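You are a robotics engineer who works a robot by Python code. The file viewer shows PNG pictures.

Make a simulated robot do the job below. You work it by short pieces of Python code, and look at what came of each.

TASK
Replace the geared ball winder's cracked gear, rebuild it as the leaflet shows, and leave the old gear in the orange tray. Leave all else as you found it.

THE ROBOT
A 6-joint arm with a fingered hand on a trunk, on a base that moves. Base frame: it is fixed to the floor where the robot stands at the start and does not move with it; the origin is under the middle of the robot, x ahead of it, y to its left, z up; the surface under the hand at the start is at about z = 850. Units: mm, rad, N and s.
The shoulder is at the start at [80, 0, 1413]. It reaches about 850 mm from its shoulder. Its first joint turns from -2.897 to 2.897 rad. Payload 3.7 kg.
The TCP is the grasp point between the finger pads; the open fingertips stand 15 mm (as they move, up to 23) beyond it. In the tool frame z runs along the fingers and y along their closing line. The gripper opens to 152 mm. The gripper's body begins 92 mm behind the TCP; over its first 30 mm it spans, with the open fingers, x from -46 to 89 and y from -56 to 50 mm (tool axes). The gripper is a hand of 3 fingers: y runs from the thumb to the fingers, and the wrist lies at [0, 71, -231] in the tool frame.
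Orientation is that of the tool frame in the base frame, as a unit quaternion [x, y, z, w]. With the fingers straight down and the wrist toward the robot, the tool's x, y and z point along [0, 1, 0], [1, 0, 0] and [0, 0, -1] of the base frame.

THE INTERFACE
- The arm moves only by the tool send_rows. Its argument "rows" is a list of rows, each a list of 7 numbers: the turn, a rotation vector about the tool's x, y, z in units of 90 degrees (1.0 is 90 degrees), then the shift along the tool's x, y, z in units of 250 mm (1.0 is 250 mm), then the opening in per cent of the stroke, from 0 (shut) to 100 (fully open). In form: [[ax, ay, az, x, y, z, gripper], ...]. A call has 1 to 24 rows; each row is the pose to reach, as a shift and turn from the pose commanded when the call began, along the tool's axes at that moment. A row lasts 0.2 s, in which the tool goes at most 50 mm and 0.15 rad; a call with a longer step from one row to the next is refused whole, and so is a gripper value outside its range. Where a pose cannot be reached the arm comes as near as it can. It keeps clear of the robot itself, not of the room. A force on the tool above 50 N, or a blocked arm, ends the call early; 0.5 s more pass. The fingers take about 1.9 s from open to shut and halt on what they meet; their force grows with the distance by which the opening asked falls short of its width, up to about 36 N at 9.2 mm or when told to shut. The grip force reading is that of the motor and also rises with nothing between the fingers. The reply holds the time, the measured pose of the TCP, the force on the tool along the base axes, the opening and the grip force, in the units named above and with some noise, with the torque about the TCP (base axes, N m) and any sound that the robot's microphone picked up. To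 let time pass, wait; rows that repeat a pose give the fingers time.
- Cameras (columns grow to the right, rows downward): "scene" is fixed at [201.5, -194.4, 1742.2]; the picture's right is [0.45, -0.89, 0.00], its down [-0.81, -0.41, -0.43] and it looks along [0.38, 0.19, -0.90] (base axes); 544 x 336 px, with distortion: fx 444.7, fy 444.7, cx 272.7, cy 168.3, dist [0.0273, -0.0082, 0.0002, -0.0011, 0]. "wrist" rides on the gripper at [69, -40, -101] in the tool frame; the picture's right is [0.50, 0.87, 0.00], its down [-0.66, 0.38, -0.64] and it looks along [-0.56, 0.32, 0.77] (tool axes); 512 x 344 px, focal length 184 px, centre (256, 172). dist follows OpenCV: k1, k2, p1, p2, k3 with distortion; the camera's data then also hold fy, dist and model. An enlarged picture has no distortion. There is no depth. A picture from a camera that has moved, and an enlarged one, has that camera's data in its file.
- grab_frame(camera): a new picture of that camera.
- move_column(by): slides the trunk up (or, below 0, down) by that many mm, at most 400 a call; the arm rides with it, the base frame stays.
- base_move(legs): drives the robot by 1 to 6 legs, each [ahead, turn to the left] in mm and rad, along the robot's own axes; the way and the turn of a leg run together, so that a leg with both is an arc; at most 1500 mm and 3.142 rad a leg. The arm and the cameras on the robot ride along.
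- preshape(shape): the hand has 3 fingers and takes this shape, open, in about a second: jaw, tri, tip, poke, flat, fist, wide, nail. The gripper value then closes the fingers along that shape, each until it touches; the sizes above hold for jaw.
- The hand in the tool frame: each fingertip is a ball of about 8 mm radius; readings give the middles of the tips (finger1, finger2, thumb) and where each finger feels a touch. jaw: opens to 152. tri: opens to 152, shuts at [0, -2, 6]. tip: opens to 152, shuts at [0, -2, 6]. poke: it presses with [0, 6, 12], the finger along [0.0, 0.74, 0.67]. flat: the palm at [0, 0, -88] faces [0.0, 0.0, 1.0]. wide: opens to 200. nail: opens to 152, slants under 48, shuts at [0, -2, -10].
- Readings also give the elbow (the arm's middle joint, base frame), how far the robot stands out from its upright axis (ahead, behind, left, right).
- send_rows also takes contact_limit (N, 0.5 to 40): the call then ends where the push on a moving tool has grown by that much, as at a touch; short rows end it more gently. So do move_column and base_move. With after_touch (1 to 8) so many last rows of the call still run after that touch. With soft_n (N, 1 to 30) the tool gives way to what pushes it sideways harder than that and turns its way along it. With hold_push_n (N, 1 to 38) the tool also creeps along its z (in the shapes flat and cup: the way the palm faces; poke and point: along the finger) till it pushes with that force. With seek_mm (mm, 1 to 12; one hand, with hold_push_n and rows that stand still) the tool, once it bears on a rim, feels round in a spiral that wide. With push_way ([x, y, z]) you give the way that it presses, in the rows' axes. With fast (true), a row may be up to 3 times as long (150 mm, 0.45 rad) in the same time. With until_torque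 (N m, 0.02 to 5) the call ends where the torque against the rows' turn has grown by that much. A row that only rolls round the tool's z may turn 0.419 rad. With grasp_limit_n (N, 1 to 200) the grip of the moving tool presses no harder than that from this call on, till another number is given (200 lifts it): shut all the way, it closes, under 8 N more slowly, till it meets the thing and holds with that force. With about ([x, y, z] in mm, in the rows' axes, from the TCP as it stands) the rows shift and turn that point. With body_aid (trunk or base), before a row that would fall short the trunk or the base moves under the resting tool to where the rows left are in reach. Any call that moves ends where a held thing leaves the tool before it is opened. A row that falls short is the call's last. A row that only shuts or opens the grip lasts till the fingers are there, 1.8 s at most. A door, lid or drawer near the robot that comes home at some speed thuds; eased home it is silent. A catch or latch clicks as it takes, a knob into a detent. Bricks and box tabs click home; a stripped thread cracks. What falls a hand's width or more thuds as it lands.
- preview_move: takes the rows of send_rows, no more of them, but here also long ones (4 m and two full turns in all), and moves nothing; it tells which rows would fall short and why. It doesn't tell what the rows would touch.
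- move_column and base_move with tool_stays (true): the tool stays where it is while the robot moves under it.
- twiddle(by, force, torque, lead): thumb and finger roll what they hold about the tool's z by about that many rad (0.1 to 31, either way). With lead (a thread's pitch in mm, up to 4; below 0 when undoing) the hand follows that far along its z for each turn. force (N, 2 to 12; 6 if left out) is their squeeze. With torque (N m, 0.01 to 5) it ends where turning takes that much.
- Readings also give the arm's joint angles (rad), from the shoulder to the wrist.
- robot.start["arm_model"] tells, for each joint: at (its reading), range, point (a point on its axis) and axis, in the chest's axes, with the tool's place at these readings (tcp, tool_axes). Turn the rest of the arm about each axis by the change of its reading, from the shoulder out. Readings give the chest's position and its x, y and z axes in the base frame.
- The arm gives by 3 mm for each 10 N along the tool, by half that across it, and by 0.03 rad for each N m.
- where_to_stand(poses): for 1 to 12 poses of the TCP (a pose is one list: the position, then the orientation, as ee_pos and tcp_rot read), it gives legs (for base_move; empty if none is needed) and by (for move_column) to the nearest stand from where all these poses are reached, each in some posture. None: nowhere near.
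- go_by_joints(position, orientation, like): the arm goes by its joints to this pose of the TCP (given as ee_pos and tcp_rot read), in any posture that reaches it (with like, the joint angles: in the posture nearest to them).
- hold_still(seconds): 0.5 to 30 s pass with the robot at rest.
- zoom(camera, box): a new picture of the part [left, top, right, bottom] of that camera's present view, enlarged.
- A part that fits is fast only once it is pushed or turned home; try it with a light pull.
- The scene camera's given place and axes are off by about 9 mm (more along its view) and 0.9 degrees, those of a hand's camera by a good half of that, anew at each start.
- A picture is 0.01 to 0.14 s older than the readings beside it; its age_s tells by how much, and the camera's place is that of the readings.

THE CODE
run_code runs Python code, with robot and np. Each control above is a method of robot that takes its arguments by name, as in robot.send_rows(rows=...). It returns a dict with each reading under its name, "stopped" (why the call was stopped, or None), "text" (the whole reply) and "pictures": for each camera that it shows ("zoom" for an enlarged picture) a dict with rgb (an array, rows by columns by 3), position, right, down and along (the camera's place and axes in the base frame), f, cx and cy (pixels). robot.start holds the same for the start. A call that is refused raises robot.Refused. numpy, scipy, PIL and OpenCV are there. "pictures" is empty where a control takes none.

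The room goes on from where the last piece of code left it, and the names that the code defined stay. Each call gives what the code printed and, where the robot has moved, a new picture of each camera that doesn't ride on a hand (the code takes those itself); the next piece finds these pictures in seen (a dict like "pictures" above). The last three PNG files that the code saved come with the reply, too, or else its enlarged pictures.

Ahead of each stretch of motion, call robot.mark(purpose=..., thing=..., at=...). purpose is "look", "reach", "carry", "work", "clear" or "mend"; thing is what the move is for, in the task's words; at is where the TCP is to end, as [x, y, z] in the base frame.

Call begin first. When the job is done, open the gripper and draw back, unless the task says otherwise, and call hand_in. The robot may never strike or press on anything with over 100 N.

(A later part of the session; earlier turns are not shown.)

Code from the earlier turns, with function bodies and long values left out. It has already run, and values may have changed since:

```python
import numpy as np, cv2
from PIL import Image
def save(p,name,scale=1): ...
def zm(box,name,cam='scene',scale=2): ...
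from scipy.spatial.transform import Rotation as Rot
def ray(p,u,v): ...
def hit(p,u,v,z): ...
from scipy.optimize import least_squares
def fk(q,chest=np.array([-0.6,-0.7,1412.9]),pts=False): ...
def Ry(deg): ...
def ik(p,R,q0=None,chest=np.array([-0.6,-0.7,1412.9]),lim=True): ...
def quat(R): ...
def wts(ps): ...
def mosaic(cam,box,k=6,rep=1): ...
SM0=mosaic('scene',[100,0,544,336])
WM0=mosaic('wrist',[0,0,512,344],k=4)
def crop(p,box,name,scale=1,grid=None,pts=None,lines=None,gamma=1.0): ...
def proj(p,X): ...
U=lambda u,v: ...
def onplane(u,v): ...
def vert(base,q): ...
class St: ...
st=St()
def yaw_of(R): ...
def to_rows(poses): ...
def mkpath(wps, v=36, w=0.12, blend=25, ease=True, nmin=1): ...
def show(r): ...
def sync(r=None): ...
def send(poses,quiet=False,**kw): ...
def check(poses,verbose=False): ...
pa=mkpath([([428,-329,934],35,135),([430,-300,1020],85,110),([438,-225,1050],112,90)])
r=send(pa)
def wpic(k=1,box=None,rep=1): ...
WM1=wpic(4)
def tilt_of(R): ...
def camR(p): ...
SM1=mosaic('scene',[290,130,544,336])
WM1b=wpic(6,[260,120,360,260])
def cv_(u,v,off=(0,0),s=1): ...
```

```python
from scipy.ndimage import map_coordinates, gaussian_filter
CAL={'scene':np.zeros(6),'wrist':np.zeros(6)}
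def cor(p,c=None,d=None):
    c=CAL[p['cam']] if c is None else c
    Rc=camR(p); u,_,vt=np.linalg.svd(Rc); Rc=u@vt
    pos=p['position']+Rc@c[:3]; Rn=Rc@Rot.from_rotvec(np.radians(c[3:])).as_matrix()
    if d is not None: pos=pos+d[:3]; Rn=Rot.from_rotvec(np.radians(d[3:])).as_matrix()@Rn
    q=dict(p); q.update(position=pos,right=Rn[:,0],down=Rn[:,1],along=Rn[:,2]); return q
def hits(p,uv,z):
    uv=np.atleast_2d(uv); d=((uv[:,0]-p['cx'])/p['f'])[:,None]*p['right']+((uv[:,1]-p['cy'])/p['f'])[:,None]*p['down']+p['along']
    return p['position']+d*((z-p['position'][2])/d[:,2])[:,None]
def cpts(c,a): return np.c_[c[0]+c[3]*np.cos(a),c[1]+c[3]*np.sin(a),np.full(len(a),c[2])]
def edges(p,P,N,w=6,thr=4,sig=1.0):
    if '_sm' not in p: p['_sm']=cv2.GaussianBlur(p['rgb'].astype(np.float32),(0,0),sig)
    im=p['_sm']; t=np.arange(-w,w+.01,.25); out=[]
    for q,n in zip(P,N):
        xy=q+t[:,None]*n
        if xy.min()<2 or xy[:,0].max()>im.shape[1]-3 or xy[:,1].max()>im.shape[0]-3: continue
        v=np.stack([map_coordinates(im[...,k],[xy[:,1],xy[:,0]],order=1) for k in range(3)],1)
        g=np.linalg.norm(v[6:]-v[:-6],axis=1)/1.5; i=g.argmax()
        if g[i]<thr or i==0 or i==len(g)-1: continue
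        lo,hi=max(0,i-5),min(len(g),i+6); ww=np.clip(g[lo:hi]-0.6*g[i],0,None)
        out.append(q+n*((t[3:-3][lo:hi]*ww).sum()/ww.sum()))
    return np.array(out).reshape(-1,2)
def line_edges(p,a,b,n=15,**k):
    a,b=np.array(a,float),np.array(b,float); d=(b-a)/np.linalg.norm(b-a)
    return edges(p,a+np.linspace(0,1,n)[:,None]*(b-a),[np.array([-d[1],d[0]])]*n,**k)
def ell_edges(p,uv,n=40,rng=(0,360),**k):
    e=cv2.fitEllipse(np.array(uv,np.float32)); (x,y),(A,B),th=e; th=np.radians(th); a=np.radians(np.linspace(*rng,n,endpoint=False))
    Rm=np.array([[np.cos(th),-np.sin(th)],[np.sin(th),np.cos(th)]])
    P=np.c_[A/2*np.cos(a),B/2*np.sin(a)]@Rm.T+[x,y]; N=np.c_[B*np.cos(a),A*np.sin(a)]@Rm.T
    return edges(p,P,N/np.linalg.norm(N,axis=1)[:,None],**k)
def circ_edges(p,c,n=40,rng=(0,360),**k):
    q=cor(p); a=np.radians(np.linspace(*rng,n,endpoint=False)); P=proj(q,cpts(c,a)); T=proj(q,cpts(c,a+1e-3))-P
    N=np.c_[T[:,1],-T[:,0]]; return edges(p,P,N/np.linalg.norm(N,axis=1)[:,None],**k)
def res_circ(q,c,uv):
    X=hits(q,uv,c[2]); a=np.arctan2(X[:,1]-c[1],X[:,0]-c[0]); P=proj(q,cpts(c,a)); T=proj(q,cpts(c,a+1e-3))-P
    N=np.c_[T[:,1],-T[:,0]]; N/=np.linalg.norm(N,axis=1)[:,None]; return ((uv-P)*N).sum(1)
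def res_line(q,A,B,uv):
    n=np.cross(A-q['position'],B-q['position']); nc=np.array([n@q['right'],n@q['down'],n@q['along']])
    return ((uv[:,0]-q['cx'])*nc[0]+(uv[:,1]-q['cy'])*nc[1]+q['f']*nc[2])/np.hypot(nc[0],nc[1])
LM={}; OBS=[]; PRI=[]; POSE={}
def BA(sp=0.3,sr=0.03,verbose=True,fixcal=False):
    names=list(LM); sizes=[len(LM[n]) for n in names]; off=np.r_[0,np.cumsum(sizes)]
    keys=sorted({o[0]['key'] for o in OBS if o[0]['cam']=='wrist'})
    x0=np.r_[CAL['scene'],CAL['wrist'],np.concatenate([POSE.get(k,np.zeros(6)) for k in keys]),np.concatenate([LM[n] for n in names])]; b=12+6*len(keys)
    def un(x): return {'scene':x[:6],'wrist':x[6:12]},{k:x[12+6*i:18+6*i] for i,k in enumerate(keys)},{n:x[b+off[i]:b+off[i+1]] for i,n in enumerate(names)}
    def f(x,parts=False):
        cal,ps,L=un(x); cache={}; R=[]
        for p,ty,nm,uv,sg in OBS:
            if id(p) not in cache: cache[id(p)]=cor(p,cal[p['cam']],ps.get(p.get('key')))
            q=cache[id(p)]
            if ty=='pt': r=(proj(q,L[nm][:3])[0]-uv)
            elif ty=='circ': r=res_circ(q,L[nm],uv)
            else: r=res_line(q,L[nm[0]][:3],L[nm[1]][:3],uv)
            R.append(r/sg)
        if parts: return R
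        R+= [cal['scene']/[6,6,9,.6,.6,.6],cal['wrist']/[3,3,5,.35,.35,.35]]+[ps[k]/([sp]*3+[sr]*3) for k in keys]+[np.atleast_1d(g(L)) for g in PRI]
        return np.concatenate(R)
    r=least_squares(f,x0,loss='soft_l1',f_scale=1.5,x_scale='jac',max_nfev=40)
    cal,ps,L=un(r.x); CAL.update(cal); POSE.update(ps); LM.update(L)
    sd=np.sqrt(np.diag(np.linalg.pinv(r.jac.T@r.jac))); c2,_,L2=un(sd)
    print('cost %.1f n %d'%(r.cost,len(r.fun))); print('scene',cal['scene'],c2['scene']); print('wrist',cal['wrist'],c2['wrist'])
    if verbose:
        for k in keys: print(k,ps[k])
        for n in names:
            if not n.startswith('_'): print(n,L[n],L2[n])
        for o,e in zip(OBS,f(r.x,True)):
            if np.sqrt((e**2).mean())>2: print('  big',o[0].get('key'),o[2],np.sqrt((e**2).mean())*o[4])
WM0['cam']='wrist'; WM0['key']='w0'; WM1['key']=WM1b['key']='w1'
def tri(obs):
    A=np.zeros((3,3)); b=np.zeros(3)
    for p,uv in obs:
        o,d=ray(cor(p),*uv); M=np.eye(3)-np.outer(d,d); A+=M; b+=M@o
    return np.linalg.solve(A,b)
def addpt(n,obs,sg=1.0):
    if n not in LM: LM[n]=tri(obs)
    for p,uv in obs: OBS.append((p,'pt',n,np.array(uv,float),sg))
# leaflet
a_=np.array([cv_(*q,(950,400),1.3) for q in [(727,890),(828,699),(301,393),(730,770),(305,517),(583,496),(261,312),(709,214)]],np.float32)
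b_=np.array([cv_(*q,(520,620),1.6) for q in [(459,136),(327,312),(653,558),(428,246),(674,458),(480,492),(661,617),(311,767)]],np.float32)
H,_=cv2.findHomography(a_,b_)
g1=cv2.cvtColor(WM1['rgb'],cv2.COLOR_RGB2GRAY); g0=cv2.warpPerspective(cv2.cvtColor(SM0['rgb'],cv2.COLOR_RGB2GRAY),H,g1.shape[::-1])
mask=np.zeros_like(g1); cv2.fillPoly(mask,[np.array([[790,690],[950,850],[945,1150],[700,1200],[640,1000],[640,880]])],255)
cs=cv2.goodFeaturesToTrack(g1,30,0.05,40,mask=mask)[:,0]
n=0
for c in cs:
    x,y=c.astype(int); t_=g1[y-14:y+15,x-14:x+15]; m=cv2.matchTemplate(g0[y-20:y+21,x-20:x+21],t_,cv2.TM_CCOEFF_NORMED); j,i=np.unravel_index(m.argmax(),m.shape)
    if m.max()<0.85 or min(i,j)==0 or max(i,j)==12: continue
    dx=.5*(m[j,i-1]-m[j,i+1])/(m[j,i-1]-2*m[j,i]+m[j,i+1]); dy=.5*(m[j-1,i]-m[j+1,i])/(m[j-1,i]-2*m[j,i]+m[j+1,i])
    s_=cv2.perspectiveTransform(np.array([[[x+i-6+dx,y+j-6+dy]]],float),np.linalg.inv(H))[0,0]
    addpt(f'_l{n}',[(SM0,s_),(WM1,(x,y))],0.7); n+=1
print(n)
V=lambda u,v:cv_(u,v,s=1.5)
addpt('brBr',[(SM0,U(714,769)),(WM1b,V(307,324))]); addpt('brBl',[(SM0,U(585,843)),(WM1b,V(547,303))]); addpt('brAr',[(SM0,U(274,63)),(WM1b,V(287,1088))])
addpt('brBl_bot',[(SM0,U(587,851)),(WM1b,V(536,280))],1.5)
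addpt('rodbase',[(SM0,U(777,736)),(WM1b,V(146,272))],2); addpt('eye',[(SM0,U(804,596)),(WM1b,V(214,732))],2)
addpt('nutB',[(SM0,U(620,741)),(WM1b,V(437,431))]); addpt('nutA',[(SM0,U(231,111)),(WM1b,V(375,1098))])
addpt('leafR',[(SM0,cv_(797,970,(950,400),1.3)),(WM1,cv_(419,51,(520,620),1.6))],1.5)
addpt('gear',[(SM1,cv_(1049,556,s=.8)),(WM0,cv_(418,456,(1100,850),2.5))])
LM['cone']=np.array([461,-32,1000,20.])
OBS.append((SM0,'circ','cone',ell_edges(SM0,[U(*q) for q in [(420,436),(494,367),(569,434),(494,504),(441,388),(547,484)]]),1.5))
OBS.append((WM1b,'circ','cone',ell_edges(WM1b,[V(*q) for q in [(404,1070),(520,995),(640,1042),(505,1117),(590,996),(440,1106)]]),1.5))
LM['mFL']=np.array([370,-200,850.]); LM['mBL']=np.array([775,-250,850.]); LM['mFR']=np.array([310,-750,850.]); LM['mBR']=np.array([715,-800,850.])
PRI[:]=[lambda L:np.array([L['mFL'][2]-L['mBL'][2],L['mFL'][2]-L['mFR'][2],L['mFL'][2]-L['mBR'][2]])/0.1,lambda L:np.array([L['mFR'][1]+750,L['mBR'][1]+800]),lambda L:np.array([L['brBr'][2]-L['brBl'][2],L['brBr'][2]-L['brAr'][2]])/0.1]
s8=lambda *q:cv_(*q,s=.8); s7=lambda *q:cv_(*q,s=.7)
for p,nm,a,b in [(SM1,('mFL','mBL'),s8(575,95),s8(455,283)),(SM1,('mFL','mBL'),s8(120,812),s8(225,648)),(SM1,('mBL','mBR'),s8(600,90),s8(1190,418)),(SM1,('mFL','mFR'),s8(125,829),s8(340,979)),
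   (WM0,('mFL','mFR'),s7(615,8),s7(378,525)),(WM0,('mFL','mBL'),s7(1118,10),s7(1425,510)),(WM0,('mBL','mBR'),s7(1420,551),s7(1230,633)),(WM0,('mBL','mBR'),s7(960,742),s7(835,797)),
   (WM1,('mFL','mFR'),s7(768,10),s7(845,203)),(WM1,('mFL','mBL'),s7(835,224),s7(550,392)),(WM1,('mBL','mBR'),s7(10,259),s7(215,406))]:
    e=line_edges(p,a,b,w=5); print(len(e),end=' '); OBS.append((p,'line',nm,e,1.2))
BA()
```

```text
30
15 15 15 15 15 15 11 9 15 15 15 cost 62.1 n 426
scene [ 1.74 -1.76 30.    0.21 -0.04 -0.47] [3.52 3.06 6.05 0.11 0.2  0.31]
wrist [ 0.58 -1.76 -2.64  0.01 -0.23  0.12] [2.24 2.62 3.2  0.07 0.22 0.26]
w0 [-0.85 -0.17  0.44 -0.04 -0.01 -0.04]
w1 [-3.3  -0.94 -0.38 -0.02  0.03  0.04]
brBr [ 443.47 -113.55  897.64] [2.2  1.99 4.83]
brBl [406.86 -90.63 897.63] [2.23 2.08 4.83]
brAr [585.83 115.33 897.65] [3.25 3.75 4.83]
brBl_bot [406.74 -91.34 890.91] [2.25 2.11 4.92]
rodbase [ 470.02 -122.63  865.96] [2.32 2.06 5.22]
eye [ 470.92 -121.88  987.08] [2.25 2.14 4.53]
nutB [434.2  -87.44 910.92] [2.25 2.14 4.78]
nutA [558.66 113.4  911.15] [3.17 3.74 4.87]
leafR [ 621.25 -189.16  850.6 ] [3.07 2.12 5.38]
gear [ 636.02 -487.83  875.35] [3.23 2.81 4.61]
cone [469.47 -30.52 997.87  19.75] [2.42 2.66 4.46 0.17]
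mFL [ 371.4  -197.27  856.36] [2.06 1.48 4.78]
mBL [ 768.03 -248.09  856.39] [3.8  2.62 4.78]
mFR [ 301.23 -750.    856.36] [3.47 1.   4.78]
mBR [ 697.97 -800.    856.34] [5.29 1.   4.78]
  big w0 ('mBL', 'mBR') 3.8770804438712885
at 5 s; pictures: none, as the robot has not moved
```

```python
for o in OBS:
    if o[1]=='line':
        q=cor(o[0],None,POSE.get(o[0].get('key'))); print(o[0].get('key'),o[2],res_line(q,LM[o[2][0]],LM[o[2][1]],o[3]).round(1))
pts=np.concatenate([o[3] for o in OBS if o[0] is WM0 and o[1]=='line'])
crop(WM0,[1150,700,2048,1200],'a.png',1.5,pts=pts)
```

```text
None ('mFL', 'mBL') [0.4 0.4 0.4 0.4 0.3 0.3 0.4 0.4 0.3 0.3 0.3 0.3 0.3 0.1 0.1]
None ('mFL', 'mBL') [-0.1 -0.1 -0.1 -0.1 -0.1 -0.1 -0.1 -0.1  0.  -0.  -0.  -0.  -0.  -0.1 -0.1]
None ('mBL', 'mBR') [ 0.4  0.3  0.2  0.  -0.  -0.1 -0.1 -0.1 -0.1 -0.2 -0.1 -0.  -0.3 -0.4 -0.4]
None ('mFL', 'mFR') [-0.1 -0.2 -0.1 -0.2 -0.2 -0.1 -0.1  0.1  0.1  0.1  0.   0.   0.1  0.2  0.2]
w0 ('mFL', 'mFR') [-0.   0.   0.  -0.1 -0.  -0.  -0.  -0.  -0.  -0.   0.  -0.  -0.   0.   0. ]
w0 ('mFL', 'mBL') [ 0.6  0.4  0.4  0.3  0.2  0.1  0.  -0.1 -0.2 -0.3 -0.4 -0.5 -0.6 -0.7 -0.8]
w0 ('mBL', 'mBR') [ 0.5  0.4  0.4  0.4  0.4  0.4  0.3  0.1 -7.5 -7.4 -7.3]
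w0 ('mBL', 'mBR') [0.6 0.7 0.7 0.7 0.6 0.6 0.7 0.7 0.6]
w1 ('mFL', 'mFR') [-0.  -0.1 -0.  -0.1 -0.1  0.  -0.   0.   0.1 -0.   0.  -0.   0.1  0.1  0. ]
w1 ('mFL', 'mBL') [ 0.1 -0.  -0.2 -0.1 -0.2 -0.1 -0.2 -0.3 -0.3 -0.3 -0.4 -0.4 -0.5 -0.6 -0.5]
w1 ('mBL', 'mBR') [-0.2 -0.1 -0.1 -0.1 -0.  -0.   0.  -0.1 -0.  -0.1  0.1 -0.   0.   0.1  0.1]
at 5 s; pictures: a.png
```

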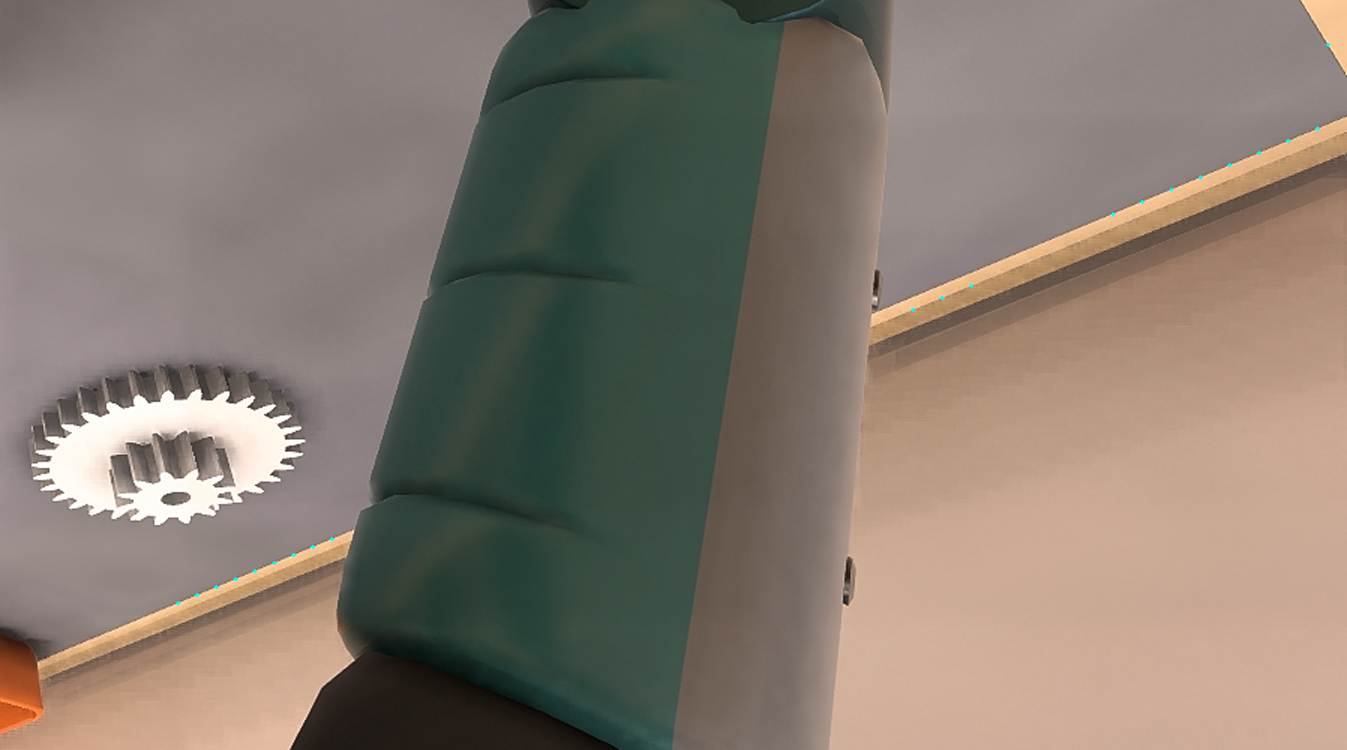

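```python
for i,o in enumerate(OBS):
    if o[1]=='line' and len(o[3])==11: OBS[i]=(o[0],o[1],o[2],o[3][:8],o[4])
CAL={'scene':np.zeros(7),'wrist':np.zeros(7)}
def cor(p,c=None,d=None):
    c=CAL[p['cam']] if c is None else c
    if '_R' not in p:
        u,_,vt=np.linalg.svd(camR(p)); p['_R']=u@vt
    Rc=p['_R']
    pos=p['position']+Rc@c[:3]; Rn=Rc@Rot.from_rotvec(np.radians(c[3:6])).as_matrix()
    if d is not None: pos=pos+d[:3]; Rn=Rot.from_rotvec(np.radians(d[3:])).as_matrix()@Rn
    q=dict(p); q.pop('_R'); q.update(position=pos,right=Rn[:,0],down=Rn[:,1],along=Rn[:,2],f=p['f']*(1+c[6]/100)); return q
SIG={'scene':[6,6,20,.6,.6,.6,1.],'wrist':[3,3,6,.35,.35,.35,1.]}
def BA(sp=0.3,sr=0.03,verbose=True):
    names=list(LM); sizes=[len(LM[n]) for n in names]; off=np.r_[0,np.cumsum(sizes)]
    keys=sorted({o[0]['key'] for o in OBS if o[0]['cam']=='wrist'})
    x0=np.r_[CAL['scene'],CAL['wrist'],np.concatenate([POSE.get(k,np.zeros(6)) for k in keys]),np.concatenate([LM[n] for n in names])]; b=14+6*len(keys)
    def un(x): return {'scene':x[:7],'wrist':x[7:14]},{k:x[14+6*i:20+6*i] for i,k in enumerate(keys)},{n:x[b+off[i]:b+off[i+1]] for i,n in enumerate(names)}
    def f(x,parts=False):
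        cal,ps,L=un(x); cache={}; R=[]
        for p,ty,nm,uv,sg in OBS:
            if id(p) not in cache: cache[id(p)]=cor(p,cal[p['cam']],ps.get(p.get('key')))
            q=cache[id(p)]
            if ty=='pt': r=(proj(q,L[nm][:3])[0]-uv)
            elif ty=='circ': r=res_circ(q,L[nm],uv)
            else: r=res_line(q,L[nm[0]][:3],L[nm[1]][:3],uv)
            R.append(r/sg)
        if parts: return R
        e=np.concatenate(R); e=np.sign(e)*1.5*np.sqrt(np.log1p((e/1.5)**2))
        return np.concatenate([e,cal['scene']/SIG['scene'],cal['wrist']/SIG['wrist']]+[ps[k]/([sp]*3+[sr]*3) for k in keys]+[np.atleast_1d(g(L)) for g in PRI])
    r=least_squares(f,x0,x_scale='jac',max_nfev=40)
    cal,ps,L=un(r.x); CAL.update(cal); POSE.update(ps); LM.update(L)
    sd=np.sqrt(np.diag(np.linalg.pinv(r.jac.T@r.jac))); c2,_,L2=un(sd)
    print('cost %.1f n %d'%(r.cost,len(r.fun))); print('scene',cal['scene'],c2['scene']); print('wrist',cal['wrist'],c2['wrist'])
    for k in keys: print(k,ps[k])
    if verbose:
        for n in names:
            if not n.startswith('_'): print(n,L[n],L2[n])
    for o,e in zip(OBS,f(r.x,True)):
        if np.sqrt((e**2).mean())>2: print('  big',o[0].get('key'),o[2],np.sqrt((e**2).mean())*o[4])
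BA(sp=1.0,sr=0.05)
```

```text
cost 7.1 n 425
scene [ 1.04 -3.74 15.97  0.43 -0.23 -0.56  0.21] [3.63 2.75 9.23 0.11 0.2  0.28 0.79]
wrist [ 2.3  -1.26 -3.83  0.01 -0.24  0.01 -0.13] [0.92 2.5  3.28 0.11 0.2  0.24 0.35]
w0 [ 0.11  0.04 -0.08  0.    0.   -0.  ]
w1 [-0.23 -0.07  0.08 -0.   -0.    0.  ]
brBr [ 446.14 -109.18  895.11] [1.41 2.24 5.15]
brBl [408.82 -85.96 895.12] [1.35 2.45 5.14]
brAr [591.06 124.61 895.12] [3.2  5.06 5.15]
brBl_bot [408.68 -86.76 888.46] [1.37 2.47 5.25]
rodbase [ 473.26 -118.33  862.88] [1.69 2.25 5.63]
eye [ 473.67 -118.09  986.75] [1.58 2.32 4.59]
nutB [436.57 -82.79 908.9 ] [1.43 2.51 5.04]
nutA [563.45 122.72 908.52] [3.   5.05 5.17]
leafR [ 628.02 -185.59  846.48] [3.39 1.93 5.93]
gear [ 642.27 -489.12  873.71] [3.51 3.01 4.98]
cone [472.23 -24.94 997.36  20.11] [1.78 3.25 4.51 0.24]
mFL [ 372.91 -194.59  853.61] [1.   1.28 5.24]
mBL [ 776.9  -245.28  853.61] [4.86 2.23 5.23]
mFR [ 303.21 -750.    853.61] [2.77 1.   5.24]
mBR [ 707.25 -800.    853.61] [6.03 1.   5.24]
at 5 s; pictures: none, as the robot has not moved
```

```python
def ortho(p,z,xr,yr,res=1.0,q=None):
    q=q or cor(p,None,POSE.get(p.get('key')))
    ys=np.arange(yr[1],yr[0],-res); xs=np.arange(xr[1],xr[0],-res)
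    Y,X=np.meshgrid(ys,xs); uv=proj(q,np.c_[X.ravel(),Y.ravel(),np.full(X.size,z)]).astype(np.float32)
    return cv2.remap(p['rgb'],uv[:,0].reshape(X.shape),uv[:,1].reshape(X.shape),cv2.INTER_LINEAR)
def ogrid(im,xr,yr,res,g):
    for x in range(int(np.ceil(xr[0]/g))*g,int(xr[1]),g):
        r_=int(round((xr[1]-x)/res)); cv2.line(im,(0,r_),(12,r_),(0,255,255),1); cv2.putText(im,str(x),(14,r_+4),0,0.4,(0,255,255),1)
        for y in range(int(np.ceil(yr[0]/g))*g,int(yr[1]),g): cv2.circle(im,(int(round((yr[1]-y)/res)),r_),1,(0,255,255),-1)
    for y in range(int(np.ceil(yr[0]/g))*g,int(yr[1]),g):
        c_=int(round((yr[1]-y)/res)); cv2.putText(im,str(y),(c_-12,12),0,0.4,(0,255,255),1)
    return im
xr,yr,res=(250,850),(-650,320),0.7
a=ortho(SM0,850,xr,yr,res); b=ortho(SM1,850,xr,yr,res); a[:,int((320+190)/res):]=np.where(b[:,int((320+190)/res):]>0,b[:,int((320+190)/res):],a[:,int((320+190)/res):])
ogrid(a,xr,yr,res,50)
for D in (400,500,550,600): cv2.circle(a,(int(320/res),int((850-79)/res)),int(D/res),(255,255,0),1)
Image.fromarray(a).save('a.png')
```

```text
at 5 s; pictures: a.png
```

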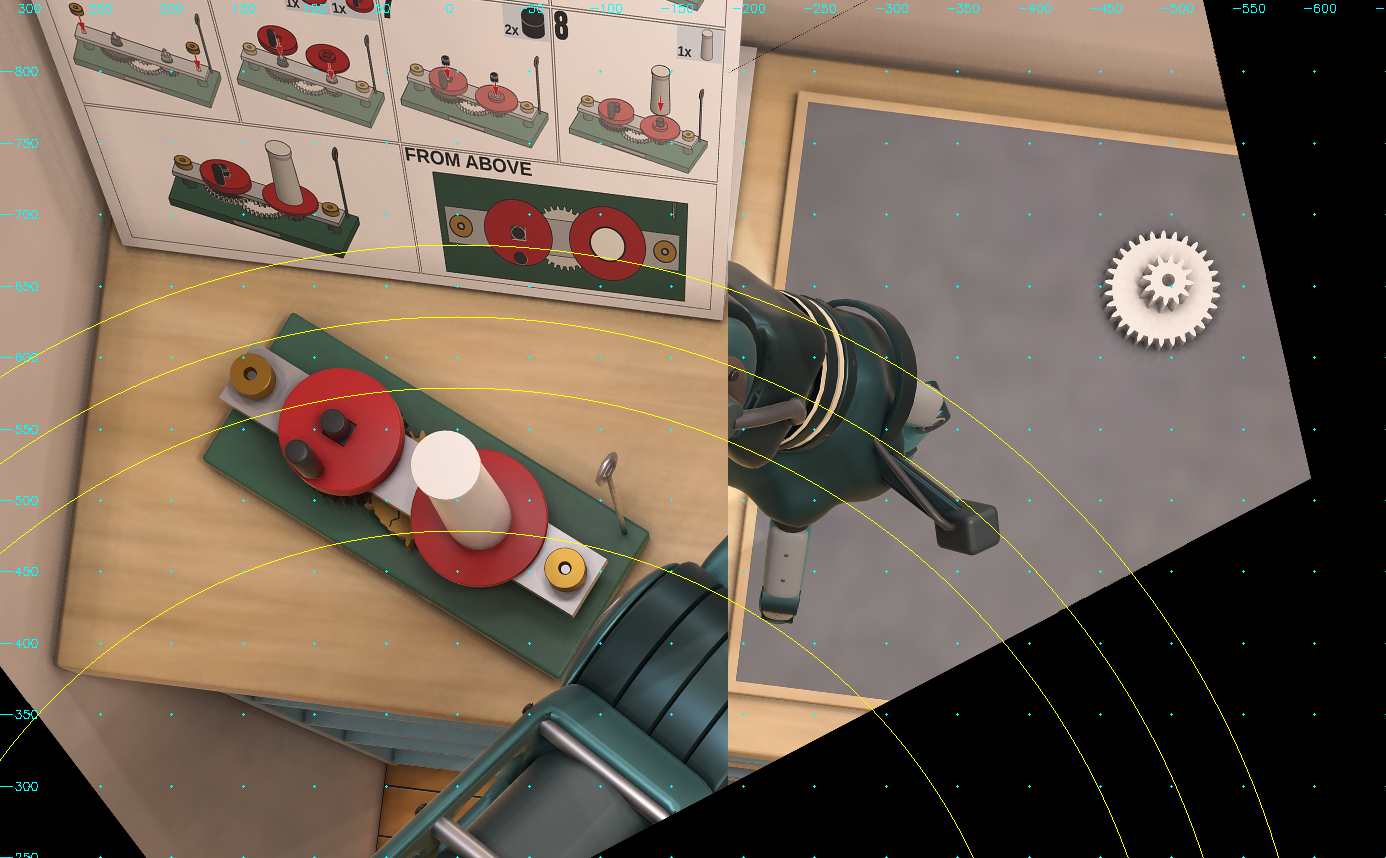

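```python
def toolcam(p):
    q=cor(p); R=p['R']; q=dict(q)
    q.update(position=R.T@(q['position']-p['tcp']),right=R.T@q['right'],down=R.T@q['down'],along=R.T@q['along']); return q
for p,pts in [(WM0,dict(th=[(281,449),(326,314),(345,244)],f1=[(1128,449),(1084,310),(1077,239)])),(WM1,dict(th=[(282,449),(466,374),(188,460),(367,460)],f1=[(1104,449),(979,349),(1027,455),(1196,455)]))]:
    q=toolcam(p); print(q['position'])
    for n,L in pts.items():
        d_=np.array([0,-1.,0]) if n=='th' else np.array([.866,.5,0]); nn_=np.array([1.,0,0]) if n=='th' else np.array([.5,-.866,0])
        for uv in L:
            o,d=ray(q,*s7(*uv)); out=[]
            for offs in (7,9):
                X=o+d*(offs-o@nn_)/(d@nn_); out.append((round(X@d_,1),round(X[2],1)))
            print(n,uv,out)
for D in (550,570,590,610):
  for rel in (130,150,165):
    az=-38; p=[79+D*np.cos(np.radians(az)),D*np.sin(np.radians(az)),865]
    print(D,rel,robot.preview_move(rows=to_rows([(p,Ry(az+rel),50)]))['text'][:230].replace('\n',' '))
```

```text
[  73.12  -38.32 -101.93]
th (281, 449) [(np.float64(69.4), np.float64(-45.2)), (np.float64(68.4), np.float64(-47.0))]
th (326, 314) [(np.float64(81.0), np.float64(-12.7)), (np.float64(79.7), np.float64(-15.4))]
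th (345, 244) [(np.float64(90.8), np.float64(12.6)), (np.float64(89.2), np.float64(9.2))]
f1 (1128, 449) [(np.float64(70.9), np.float64(-46.3)), (np.float64(70.0), np.float64(-48.0))]
f1 (1084, 310) [(np.float64(82.2), np.float64(-12.7)), (np.float64(80.9), np.float64(-15.5))]
f1 (1077, 239) [(np.float64(92.8), np.float64(11.5)), (np.float64(91.2), np.float64(7.8))]
[  72.76  -39.09 -100.91]
th (282, 449) [(np.float64(69.9), np.float64(-44.6)), (np.float64(69.0), np.float64(-46.3))]
th (466, 374) [(np.float64(57.4), np.float64(-11.9)), (np.float64(56.9), np.float64(-14.6))]
th (188, 460) [(np.float64(76.3), np.float64(-51.2)), (np.float64(75.1), np.float64(-52.7))]
th (367, 460) [(np.float64(60.9), np.float64(-41.2)), (np.float64(60.2), np.float64(-43.0))]
f1 (1104, 449) [(np.float64(68.1), np.float64(-43.5)), (np.float64(67.3), np.float64(-45.3))]
f1 (979, 349) [(np.float64(64.4), np.float64(-8.7)), (np.float64(63.8), np.float64(-11.6))]
f1 (1027, 455) [(np.float64(59.9), np.float64(-39.4)), (np.float64(59.4), np.float64(-41.3))]
f1 (1196, 455) [(np.float64(75.3), np.float64(-49.6)), (np.float64(74.3), np.float64(-51.2))]
550 130 every row is in reach fingertips at the last pose, as now bent (base frame): [[466.0, -314.0, 859.0], [558.0, -311.0, 859.0], [515.0, -392.0, 859.0]]
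550 150 every row is in reach fingertips at the last pose, as now bent (base frame): [[460.0, -332.0, 859.0], [546.0, -297.0, 859.0], [533.0, -388.0, 859.0]]
550 165 every row is in reach fingertips at the last pose, as now bent (base frame): [[460.0, -346.0, 859.0], [534.0, -290.0, 859.0], [545.0, -381.0, 859.0]]
570 130 would fall short: row 1 (row 1: the arm is stretched; short by 12.0 mm and 0.017 rad; the last pose is in reach with the trunk moved by -150.0 mm; with body_aid the robot looks for a place from which the rows are in reach) fingert
570 150 every row is in reach fingertips at the last pose, as now bent (base frame): [[476.0, -344.0, 859.0], [561.0, -310.0, 859.0], [548.0, -400.0, 859.0]]
570 165 every row is in reach fingertips at the last pose, as now bent (base frame): [[476.0, -358.0, 859.0], [550.0, -303.0, 859.0], [560.0, -393.0, 859.0]]
590 130 would fall short: row 1 (row 1: the arm is stretched; short by 28.0 mm and 0.035 rad; the last pose is in reach with the trunk moved by -50.0 mm; with body_aid the robot looks for a place from which the rows are in reach) fingerti
590 150 would fall short: row 1 (row 1: the arm is stretched; short by 14.0 mm and 0.0 rad; the last pose is in reach with the trunk moved by -150.0 mm; with body_aid the robot looks for a place from which the rows are in reach) fingertip
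590 165 would fall short: row 1 (row 1: the arm is stretched; short by 7.0 mm and 0.0 rad; the last pose is in reach with the trunk moved by -150.0 mm; with body_aid the robot looks for a place from which the rows are in reach) fingertips
610 130 would fall short: row 1 (row 1: the arm is stretched; short by 45.0 mm and 0.052 rad; the last pose is in reach with the trunk moved by -100.0 mm; with body_aid the robot looks for a place from which the rows are in reach) fingert
610 150 would fall short: row 1 (row 1: the arm is stretched; short by 32.0 mm and 0.0 rad; the last pose is in reach with the trunk moved by -200.0 mm; with body_aid the robot looks for a place from which the rows are in reach) fingertip
610 165 would fall short: row 1 (row 1: the arm is stretched; short by 26.0 mm and 0.017 rad; the last pose is in reach with the trunk moved by -50.0 mm; with body_aid the robot looks for a place from which the rows are in reach) fingerti
at 5 s; pictures: scene
```

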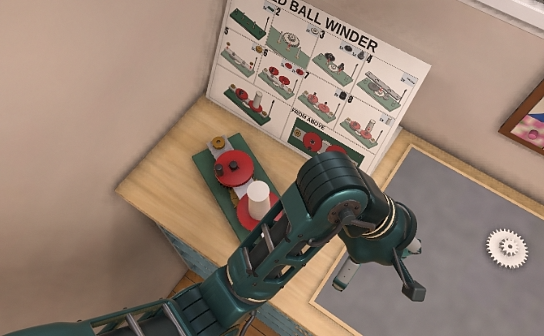

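```python
Lp=np.array([LM[n] for n in LM if n.startswith('_l')]); lc=Lp.mean(0); ln=np.linalg.svd(Lp-lc)[2][2]; ln*=-np.sign(ln[0]); print('leaflet',lc,ln)
def finger_chain(rt):
    tip=np.array([rt,6.]); b=np.array([37.,-90.]); a=np.radians(np.interp(rt,[8,53,84],[25,22,-9]))
    dj=tip+20*np.array([np.sin(a),-np.cos(a)]); d=np.linalg.norm(dj-b); l1,l2=55,34
    x=(d*d+l1*l1-l2*l2)/(2*d); h=np.sqrt(max(l1*l1-x*x,0)); u=(dj-b)/d; k=b+x*u+h*np.array([u[1],-u[0]])
    return np.array([b,k,dj,tip])
def hand_spheres(p,R,g):
    ch=finger_chain(g/2+8); S=[]
    for a in (30,150,270):
        d=np.array([np.cos(np.radians(a)),np.sin(np.radians(a))])
        for i in range(3):
            for t in np.linspace(0,1,7):
                r_,z=ch[i]*(1-t)+ch[i+1]*t; S.append([*(d*r_),z,[11,10,8][i]])
        S.append([*(d*35),-106,15])
    for a in range(0,360,20): S+= [[30*np.cos(np.radians(a)),30*np.sin(np.radians(a)),-104,12],[30*np.cos(np.radians(a)),30*np.sin(np.radians(a)),-135,22]]
    S+=[[0,0,-108,20],[76,-44,-112,17],[55,-32,-125,10],[0,30,-180,50],[0,71,-231,60]]
    S=np.array(S); return S[:,:3]@R.T+p,S[:,3]
def d_cyl(X,c,r,z0,z1):
    dr=np.linalg.norm(X[:,:2]-np.array(c)[:2],axis=1)-r; dz=np.maximum(z0-X[:,2],X[:,2]-z1)
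    return np.where((dr<0)&(dz<0),np.maximum(dr,dz),np.hypot(np.maximum(dr,0),np.maximum(dz,0)))
OB={'leaflet':lambda X:(X-lc)@ln,'wall':lambda X:(277-0.15*(X[:,0]-385)-X[:,1])*0.989,
    'guide':lambda X:np.minimum(d_cyl(X,LM['eye'],2.5,860,980),np.min([d_cyl(X,LM['eye'][:2]+t*np.array([.851,-.525]),2.5,LM['eye'][2]-h,LM['eye'][2]+h) for t,h in [(-9,5),(-5,10),(0,11.5),(5,10),(9,5)]],0))}
def clear(poses,skip=()):
    out={}
    for p,R,g in poses:
        X,r_=hand_spheres(np.array(p,float),R,g)
        for n,f in OB.items():
            if n not in skip: out[n]=min(out.get(n,1e9),float((f(X)-r_).min()))
    print('clear',{k:round(v) for k,v in out.items() if v<60})
print(finger_chain(84),finger_chain(53),finger_chain(20))
pa=mkpath([([460,-110,1046],130,None),([472,-25,1026],140,64)])
check(pa); clear(pa)
robot.mark(purpose='reach',thing='the cone of the ball winder',at=[472,-25,988])
r=send(pa)
WM2=wpic(4); WM2['key']='w2'
crop(WM2,[0,0,2048,1376],'a.png',0.7,grid=200)
print(WM2['R'].T@(WM2['position']-WM2['tcp']))
```

```text
leaflet [700.82 -65.38 954.26] [-0.86  0.11  0.5 ]
[[ 37.   -90.  ]
 [ 69.92 -45.94]
 [ 80.87 -13.75]
 [ 84.     6.  ]] [[ 37.   -90.  ]
 [ 69.2  -45.41]
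 [ 60.49 -12.54]
 [ 53.     6.  ]] [[ 37.   -90.  ]
 [ 51.55 -36.96]
 [ 28.2  -12.24]
 [ 20.     6.  ]]
rows 8 ik err 0.0 q5min -1.84 q6min -2.68 q3min 2.02
every row is in reach
fingertips at the last pose, as now bent (base frame): [[423.0, -44.0, 1020.0], [482.0, 27.0, 1020.0], [513.0, -59.0, 1020.0]]
clear {'guide': 34}
t 7.1 pos [470.5, -25.2, 1025.9] yaw 139.9 tilt 0.2 F [0.2, 0.6, -0.1] T [-0.02, 0.0, -0.03] w 60.2 gf 0.0 tips [[33.2, 18.9, 6.6], [-33.6, 19.2, 5.6], [0.1, -40.1, 6.5]] q [-0.065, 0.281, 0.0, 2.079, -0.475, -1.787, -2.62] chz 1412.9 stopped None
   | joints allow a turn about the tool's z of: [0.524, -0.349]
[ 66.6  -39.82 -99.66]
at 7 s; pictures: scene, a.png
```

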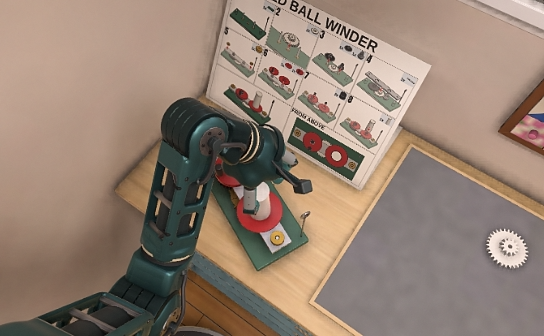

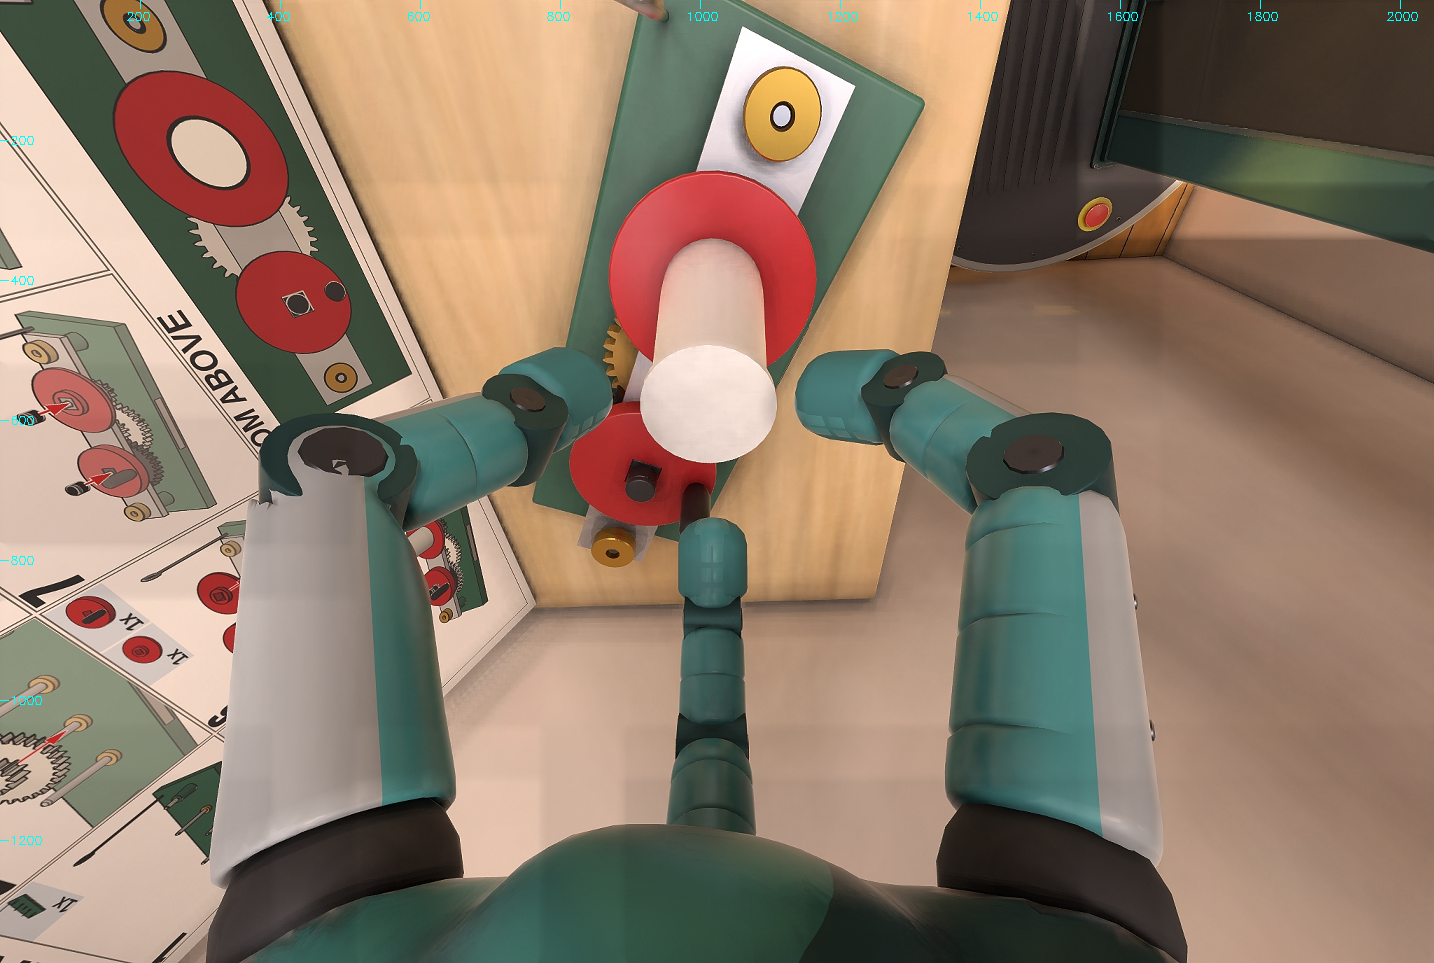

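```python
SM2=mosaic('scene',[180,125,330,280])
crop(WM2,[740,0,1340,860],'a.png',1.6,grid=50)
crop(SM2,[0,0,900,930],'b.png',1.2,grid=50)
print(fk(np.array(r['joint angles']),np.array(r['chest position']))[0])
```

```text
[ 470.79  -24.55 1025.56]
at 7 s; pictures: a.png, b.png
```

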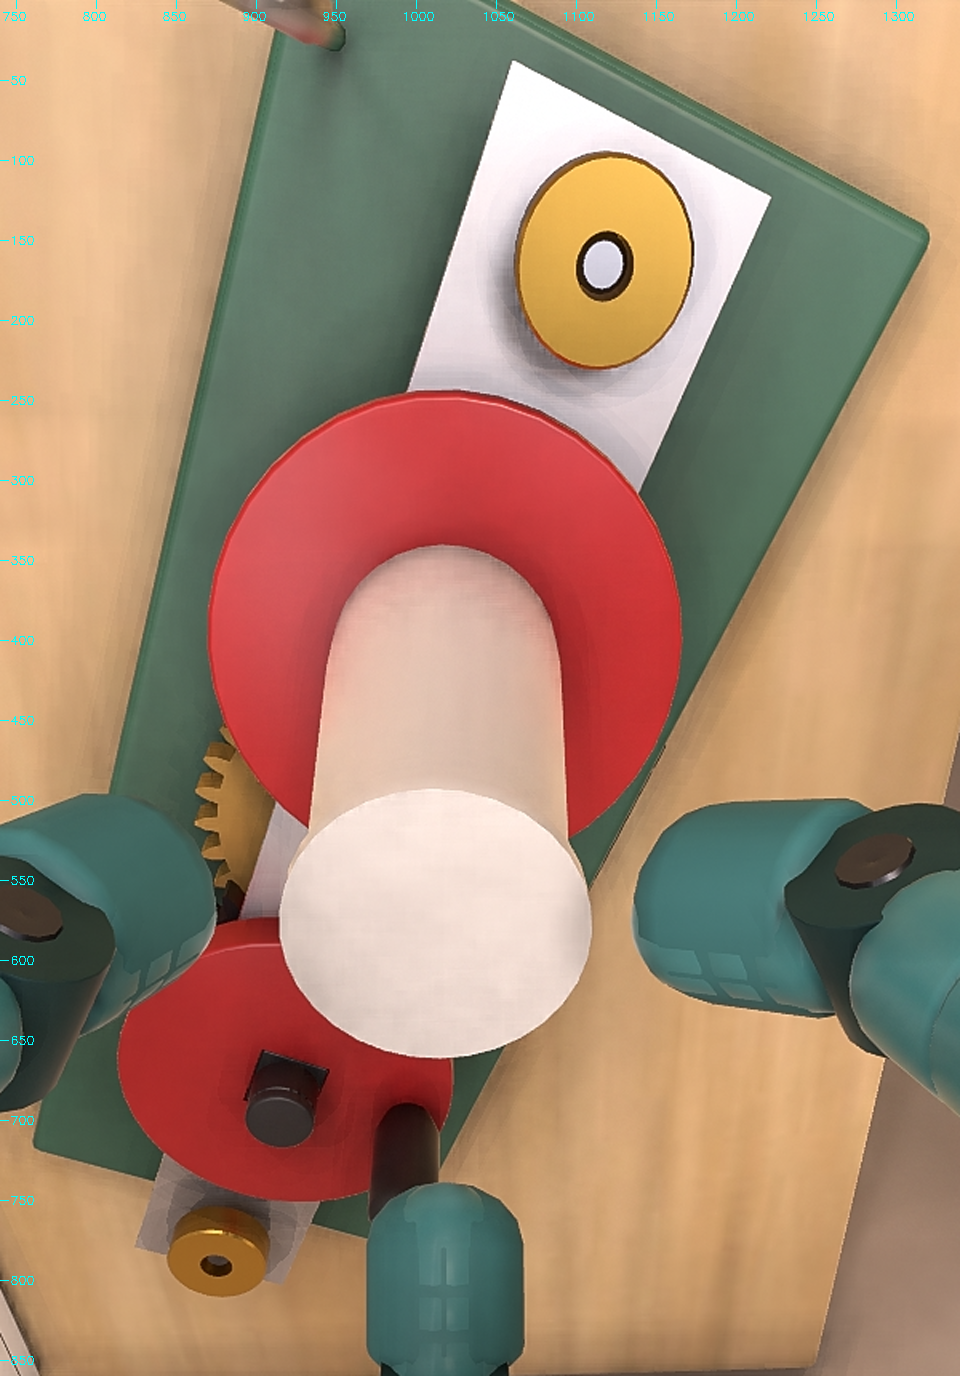

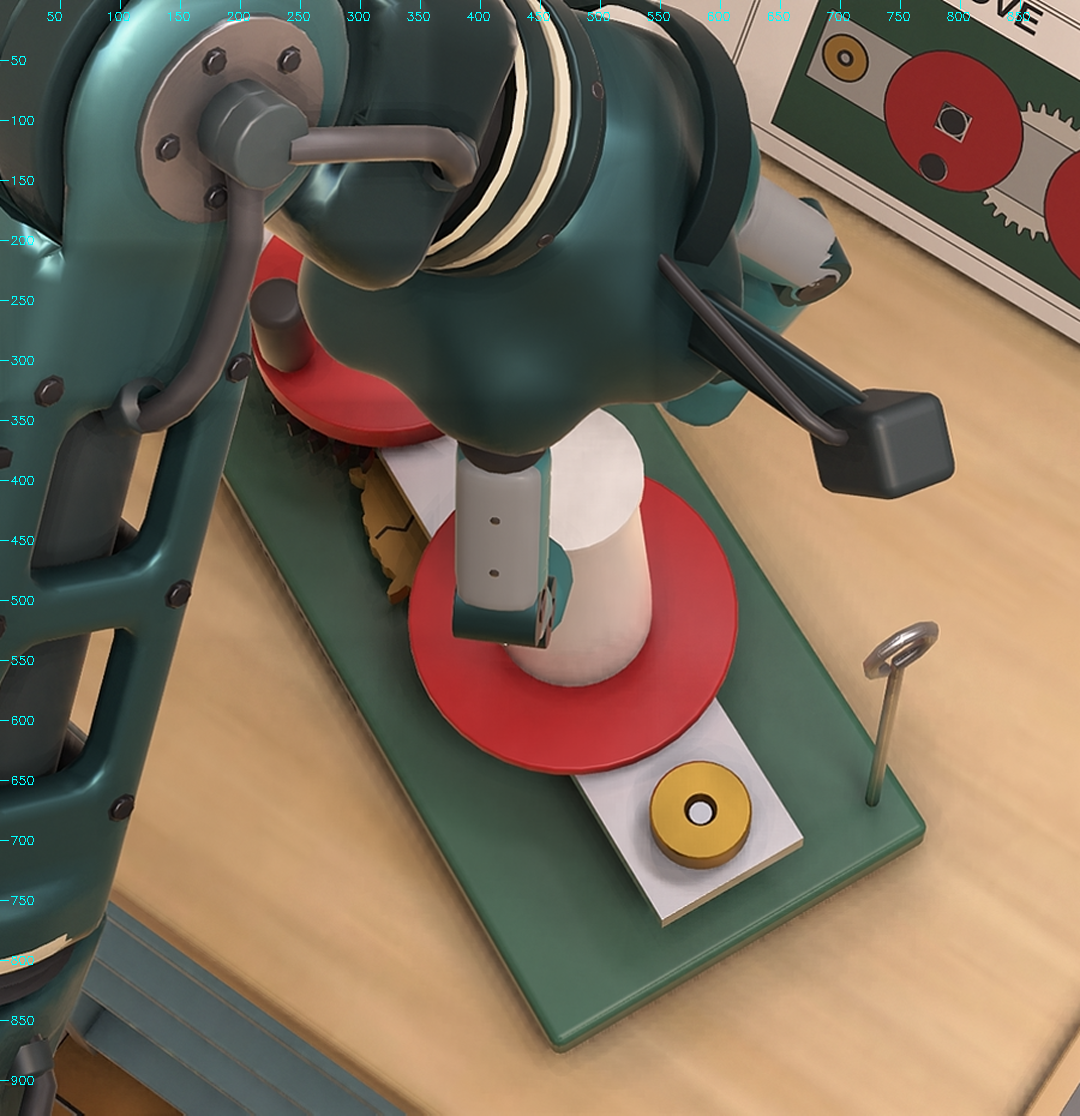

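```python
V2=lambda u,v:cv_(u,v,(740,0),1.6)
for n,uv in dict(brBr=(512,60),brBl=(771,197),brAr=(136,1246),nutB=(605,266),nutA=(216,1265)).items(): addpt(n,[(WM2,V2(*uv))])
addpt('rodbase',[(WM2,V2(335,37))],2)
OBS.append((WM2,'circ','cone',ell_edges(WM2,[V2(*q) for q in [(281,925),(435,789),(591,922),(436,1058),(325,829),(545,1020)]]),1.5))
def leafmatch(p,half=14,srch=10):
    q=cor(p); s_=cor(SM0); n=0
    e1=np.cross(ln,[0,0,1.]); e1/=np.linalg.norm(e1); e2=np.cross(ln,e1); X=np.array([lc+a*e1+b*e2 for a in(-60,60) for b in(-60,60)])
    H=cv2.getPerspectiveTransform(proj(s_,X).astype(np.float32),proj(q,X).astype(np.float32))
    g1=cv2.cvtColor(p['rgb'],cv2.COLOR_RGB2GRAY); g0=cv2.warpPerspective(cv2.cvtColor(SM0['rgb'],cv2.COLOR_RGB2GRAY),H,g1.shape[::-1])
    for o in list(OBS):
        if o[0] is SM0 and str(o[2]).startswith('_l'):
            c=cv2.perspectiveTransform(np.array([[o[3]]]),H)[0,0]; x,y=np.round(c).astype(int); b=half+srch
            if min(x,y)<b or x>=g1.shape[1]-b or y>=g1.shape[0]-b: continue
            m=cv2.matchTemplate(g1[y-b:y+b+1,x-b:x+b+1],g0[y-half:y+half+1,x-half:x+half+1],cv2.TM_CCOEFF_NORMED); j,i=np.unravel_index(m.argmax(),m.shape)
            if m.max()<0.85 or min(i,j)==0 or max(i,j)==2*srch: continue
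            dx=.5*(m[j,i-1]-m[j,i+1])/(m[j,i-1]-2*m[j,i]+m[j,i+1]); dy=.5*(m[j-1,i]-m[j+1,i])/(m[j-1,i]-2*m[j,i]+m[j+1,i])
            OBS.append((p,'pt',o[2],c+[i-srch+dx,j-srch+dy],1.0)); n+=1
    return n
print(leafmatch(WM2,srch=16))
LM['spool']=np.array([472,-25,900,46.]); LM['crank']=np.array([528,67,905,41.]); LM['capA']=np.array([528,67,918,8.])
OBS.append((WM2,'circ','spool',np.concatenate([line_edges(WM2,V2(*a),V2(*b),n=2,w=4) for a,b in [((209,600),(209,640)),((225,530),(240,500)),((681,610),(681,660)),((660,740),(640,770)),((240,740),(260,770)),((660,530),(670,560)),((300,438),(320,425)),((580,435),(600,450))]]),2))
OBS.append((SM0,'circ','spool',ell_edges(SM0,[U(*q) for q in [(353,567),(655,566),(504,707),(398,668),(612,666),(400,466),(600,458)]],w=3),2))
OBS.append((SM0,'circ','crank',ell_edges(SM0,[U(*q) for q in [(205,280),(463,280),(335,165),(335,394),(243,198),(425,360)]],w=3),2))
OBS.append((WM2,'circ','crank',ell_edges(WM2,[V2(*q) for q in [(118,1060),(150,985),(250,944),(453,1085),(300,1201),(180,1168)]],w=3),2))
OBS.append((SM0,'circ','capA',ell_edges(SM0,[U(*q) for q in [(304,260),(355,260),(329,236),(329,283),(311,243),(347,276)]],w=3,thr=2,n=20),2))
OBS.append((WM2,'circ','capA',ell_edges(WM2,[V2(*q) for q in [(247,1117),(315,1120),(281,1092),(281,1147),(257,1098),(305,1139)]],w=3,thr=2,n=20),2))
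BA(sp=1.5,sr=0.1)
NOM=np.array([69.3,-40,-101])
for p in (WM0,WM1,WM2): print(p['key'],'ee-based minus given',p['tcp']+p['R']@NOM-p['position'])
```

```text
15
cost 20.5 n 635
scene [ 1.54 -3.68 17.1   0.45 -0.23 -0.5   0.09] [2.65 2.45 8.41 0.11 0.18 0.26 0.74]
wrist [ 2.14 -1.19 -3.79  0.01 -0.22  0.07 -0.1 ] [1.06 2.49 3.33 0.1  0.19 0.22 0.28]
w0 [ 0.23  0.17 -0.18 -0.02  0.02 -0.03]
w1 [-0.29 -0.32  0.2  -0.02 -0.04 -0.02]
w2 [-0.21  0.12 -0.04 -0.01  0.05  0.03]
brBr [ 446.66 -109.14  895.01] [1.29 1.48 4.8 ]
brBl [409.18 -85.96 895.01] [1.23 1.6  4.8 ]
brAr [591.53 124.64 895.02] [2.71 3.57 4.81]
brBl_bot [408.99 -86.92 888.63] [1.26 1.68 4.93]
rodbase [ 474.11 -117.98  861.81] [1.48 1.49 5.1 ]
eye [ 473.93 -118.35  986.91] [1.46 1.61 4.46]
nutB [436.82 -83.09 909.22] [1.3  1.64 4.74]
nutA [563.95 122.4  908.76] [2.54 3.55 4.83]
leafR [ 628.15 -185.92  846.69] [2.95 1.68 5.58]
gear [ 642.11 -489.36  873.74] [3.09 3.04 4.81]
cone [472.56 -25.26 997.58  20.1 ] [1.55 2.14 4.37 0.19]
mFL [ 373.13 -194.68  853.72] [1.05 1.07 4.93]
mBL [ 777.01 -245.73  853.72] [3.97 2.18 4.93]
mFR [ 302.94 -750.    853.72] [2.93 1.   4.93]
mBR [ 706.63 -800.    853.72] [5.11 1.   4.93]
spool [472.59 -25.17 898.06  45.43] [1.6  2.13 4.9  0.46]
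crank [528.28  64.62 907.39  40.01] [2.15 2.97 4.84 0.41]
capA [528.36  64.9  920.75   7.97] [2.16 2.99 4.8  0.18]
w0 ee-based minus given [-1.4  0.3  1.2]
w1 ee-based minus given [-0.37 -0.83  2.22]
w2 ee-based minus given [-1.61 -2.18  1.34]
at 7 s; pictures: none, as the robot has not moved
```

```python
NOM=np.array([69.28,-40,-101.]); c40,s40=np.cos(np.radians(40)),np.sin(np.radians(40))
RCN=np.array([[.5,.8660254,0],[-.8660254*c40,.5*c40,-s40],[-.8660254*s40,.5*s40,c40]]).T
def truepose(p=None):
    p=p or robot.grab_frame(camera='wrist')['pictures']['wrist']
    u,_,vt=np.linalg.svd(camR(p)); R=(u@vt)@RCN.T
    return p['position']-R@NOM,R
def tp(p=None):
    P,R=truepose(p); print('true',P,'yaw %.2f'%yaw_of(R),'z-axis',R[:2,2]*57.3,'true-cmd',P-st.p,'true-ee',P-st.r['ee_pos']); return P,R
def tipc(r=None):
    T=np.array((r or st.r)['fingertips']); A=2*(T[1:,:2]-T[0,:2]); b=(T[1:,:2]**2).sum(1)-(T[0,:2]**2).sum(); c=np.linalg.solve(A,b)
    return c,np.linalg.norm(T[0,:2]-c)-8
P,R=tp()
off=P-st.p
tgt=np.array([472.6,-25.2,988])-off
pa=mkpath([(tgt,140,None)],v=16)+[(tgt,Ry(140),0)]
r=send(pa,grasp_limit_n=20)
P,R=tp(); print(tipc())
save(wpic(),'a.png',2)
```

```text
true [ 472.29  -23.   1024.62] yaw 139.87 z-axis [ 0.24 -0.03] true-cmd [ 0.29  2.   -1.38] true-ee [ 1.79  2.2  -1.28]
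t 9.8 pos [472.6, -27.4, 990.7] yaw 139.9 tilt 0.1 F [0.1, 0.3, -0.3] T [0.01, 0.02, -0.01] w 33.9 gf 20.3 tips [[21.4, 13.0, 6.1], [-22.1, 12.9, 6.1], [-0.4, -24.0, 5.7]] q [-0.056, 0.223, 0.0, 2.009, -0.459, -1.669, -2.564] chz 1412.9 stopped None
   | touch: [[18.1, 11.1, 6.2], [-16.6, 11.2, 5.7], [-0.6, -19.0, 5.2]]
   | joints allow a turn about the tool's z of: [0.698, -0.349]
true [472.56 -26.64 988.99] yaw 139.93 z-axis [0.16 0.11] true-cmd [ 0.25  0.55 -0.4 ] true-ee [-0.04  0.76 -1.71]
(array([-0.32,  0.88]), np.float64(16.8764709704147))
at 10 s; pictures: scene, a.png
```

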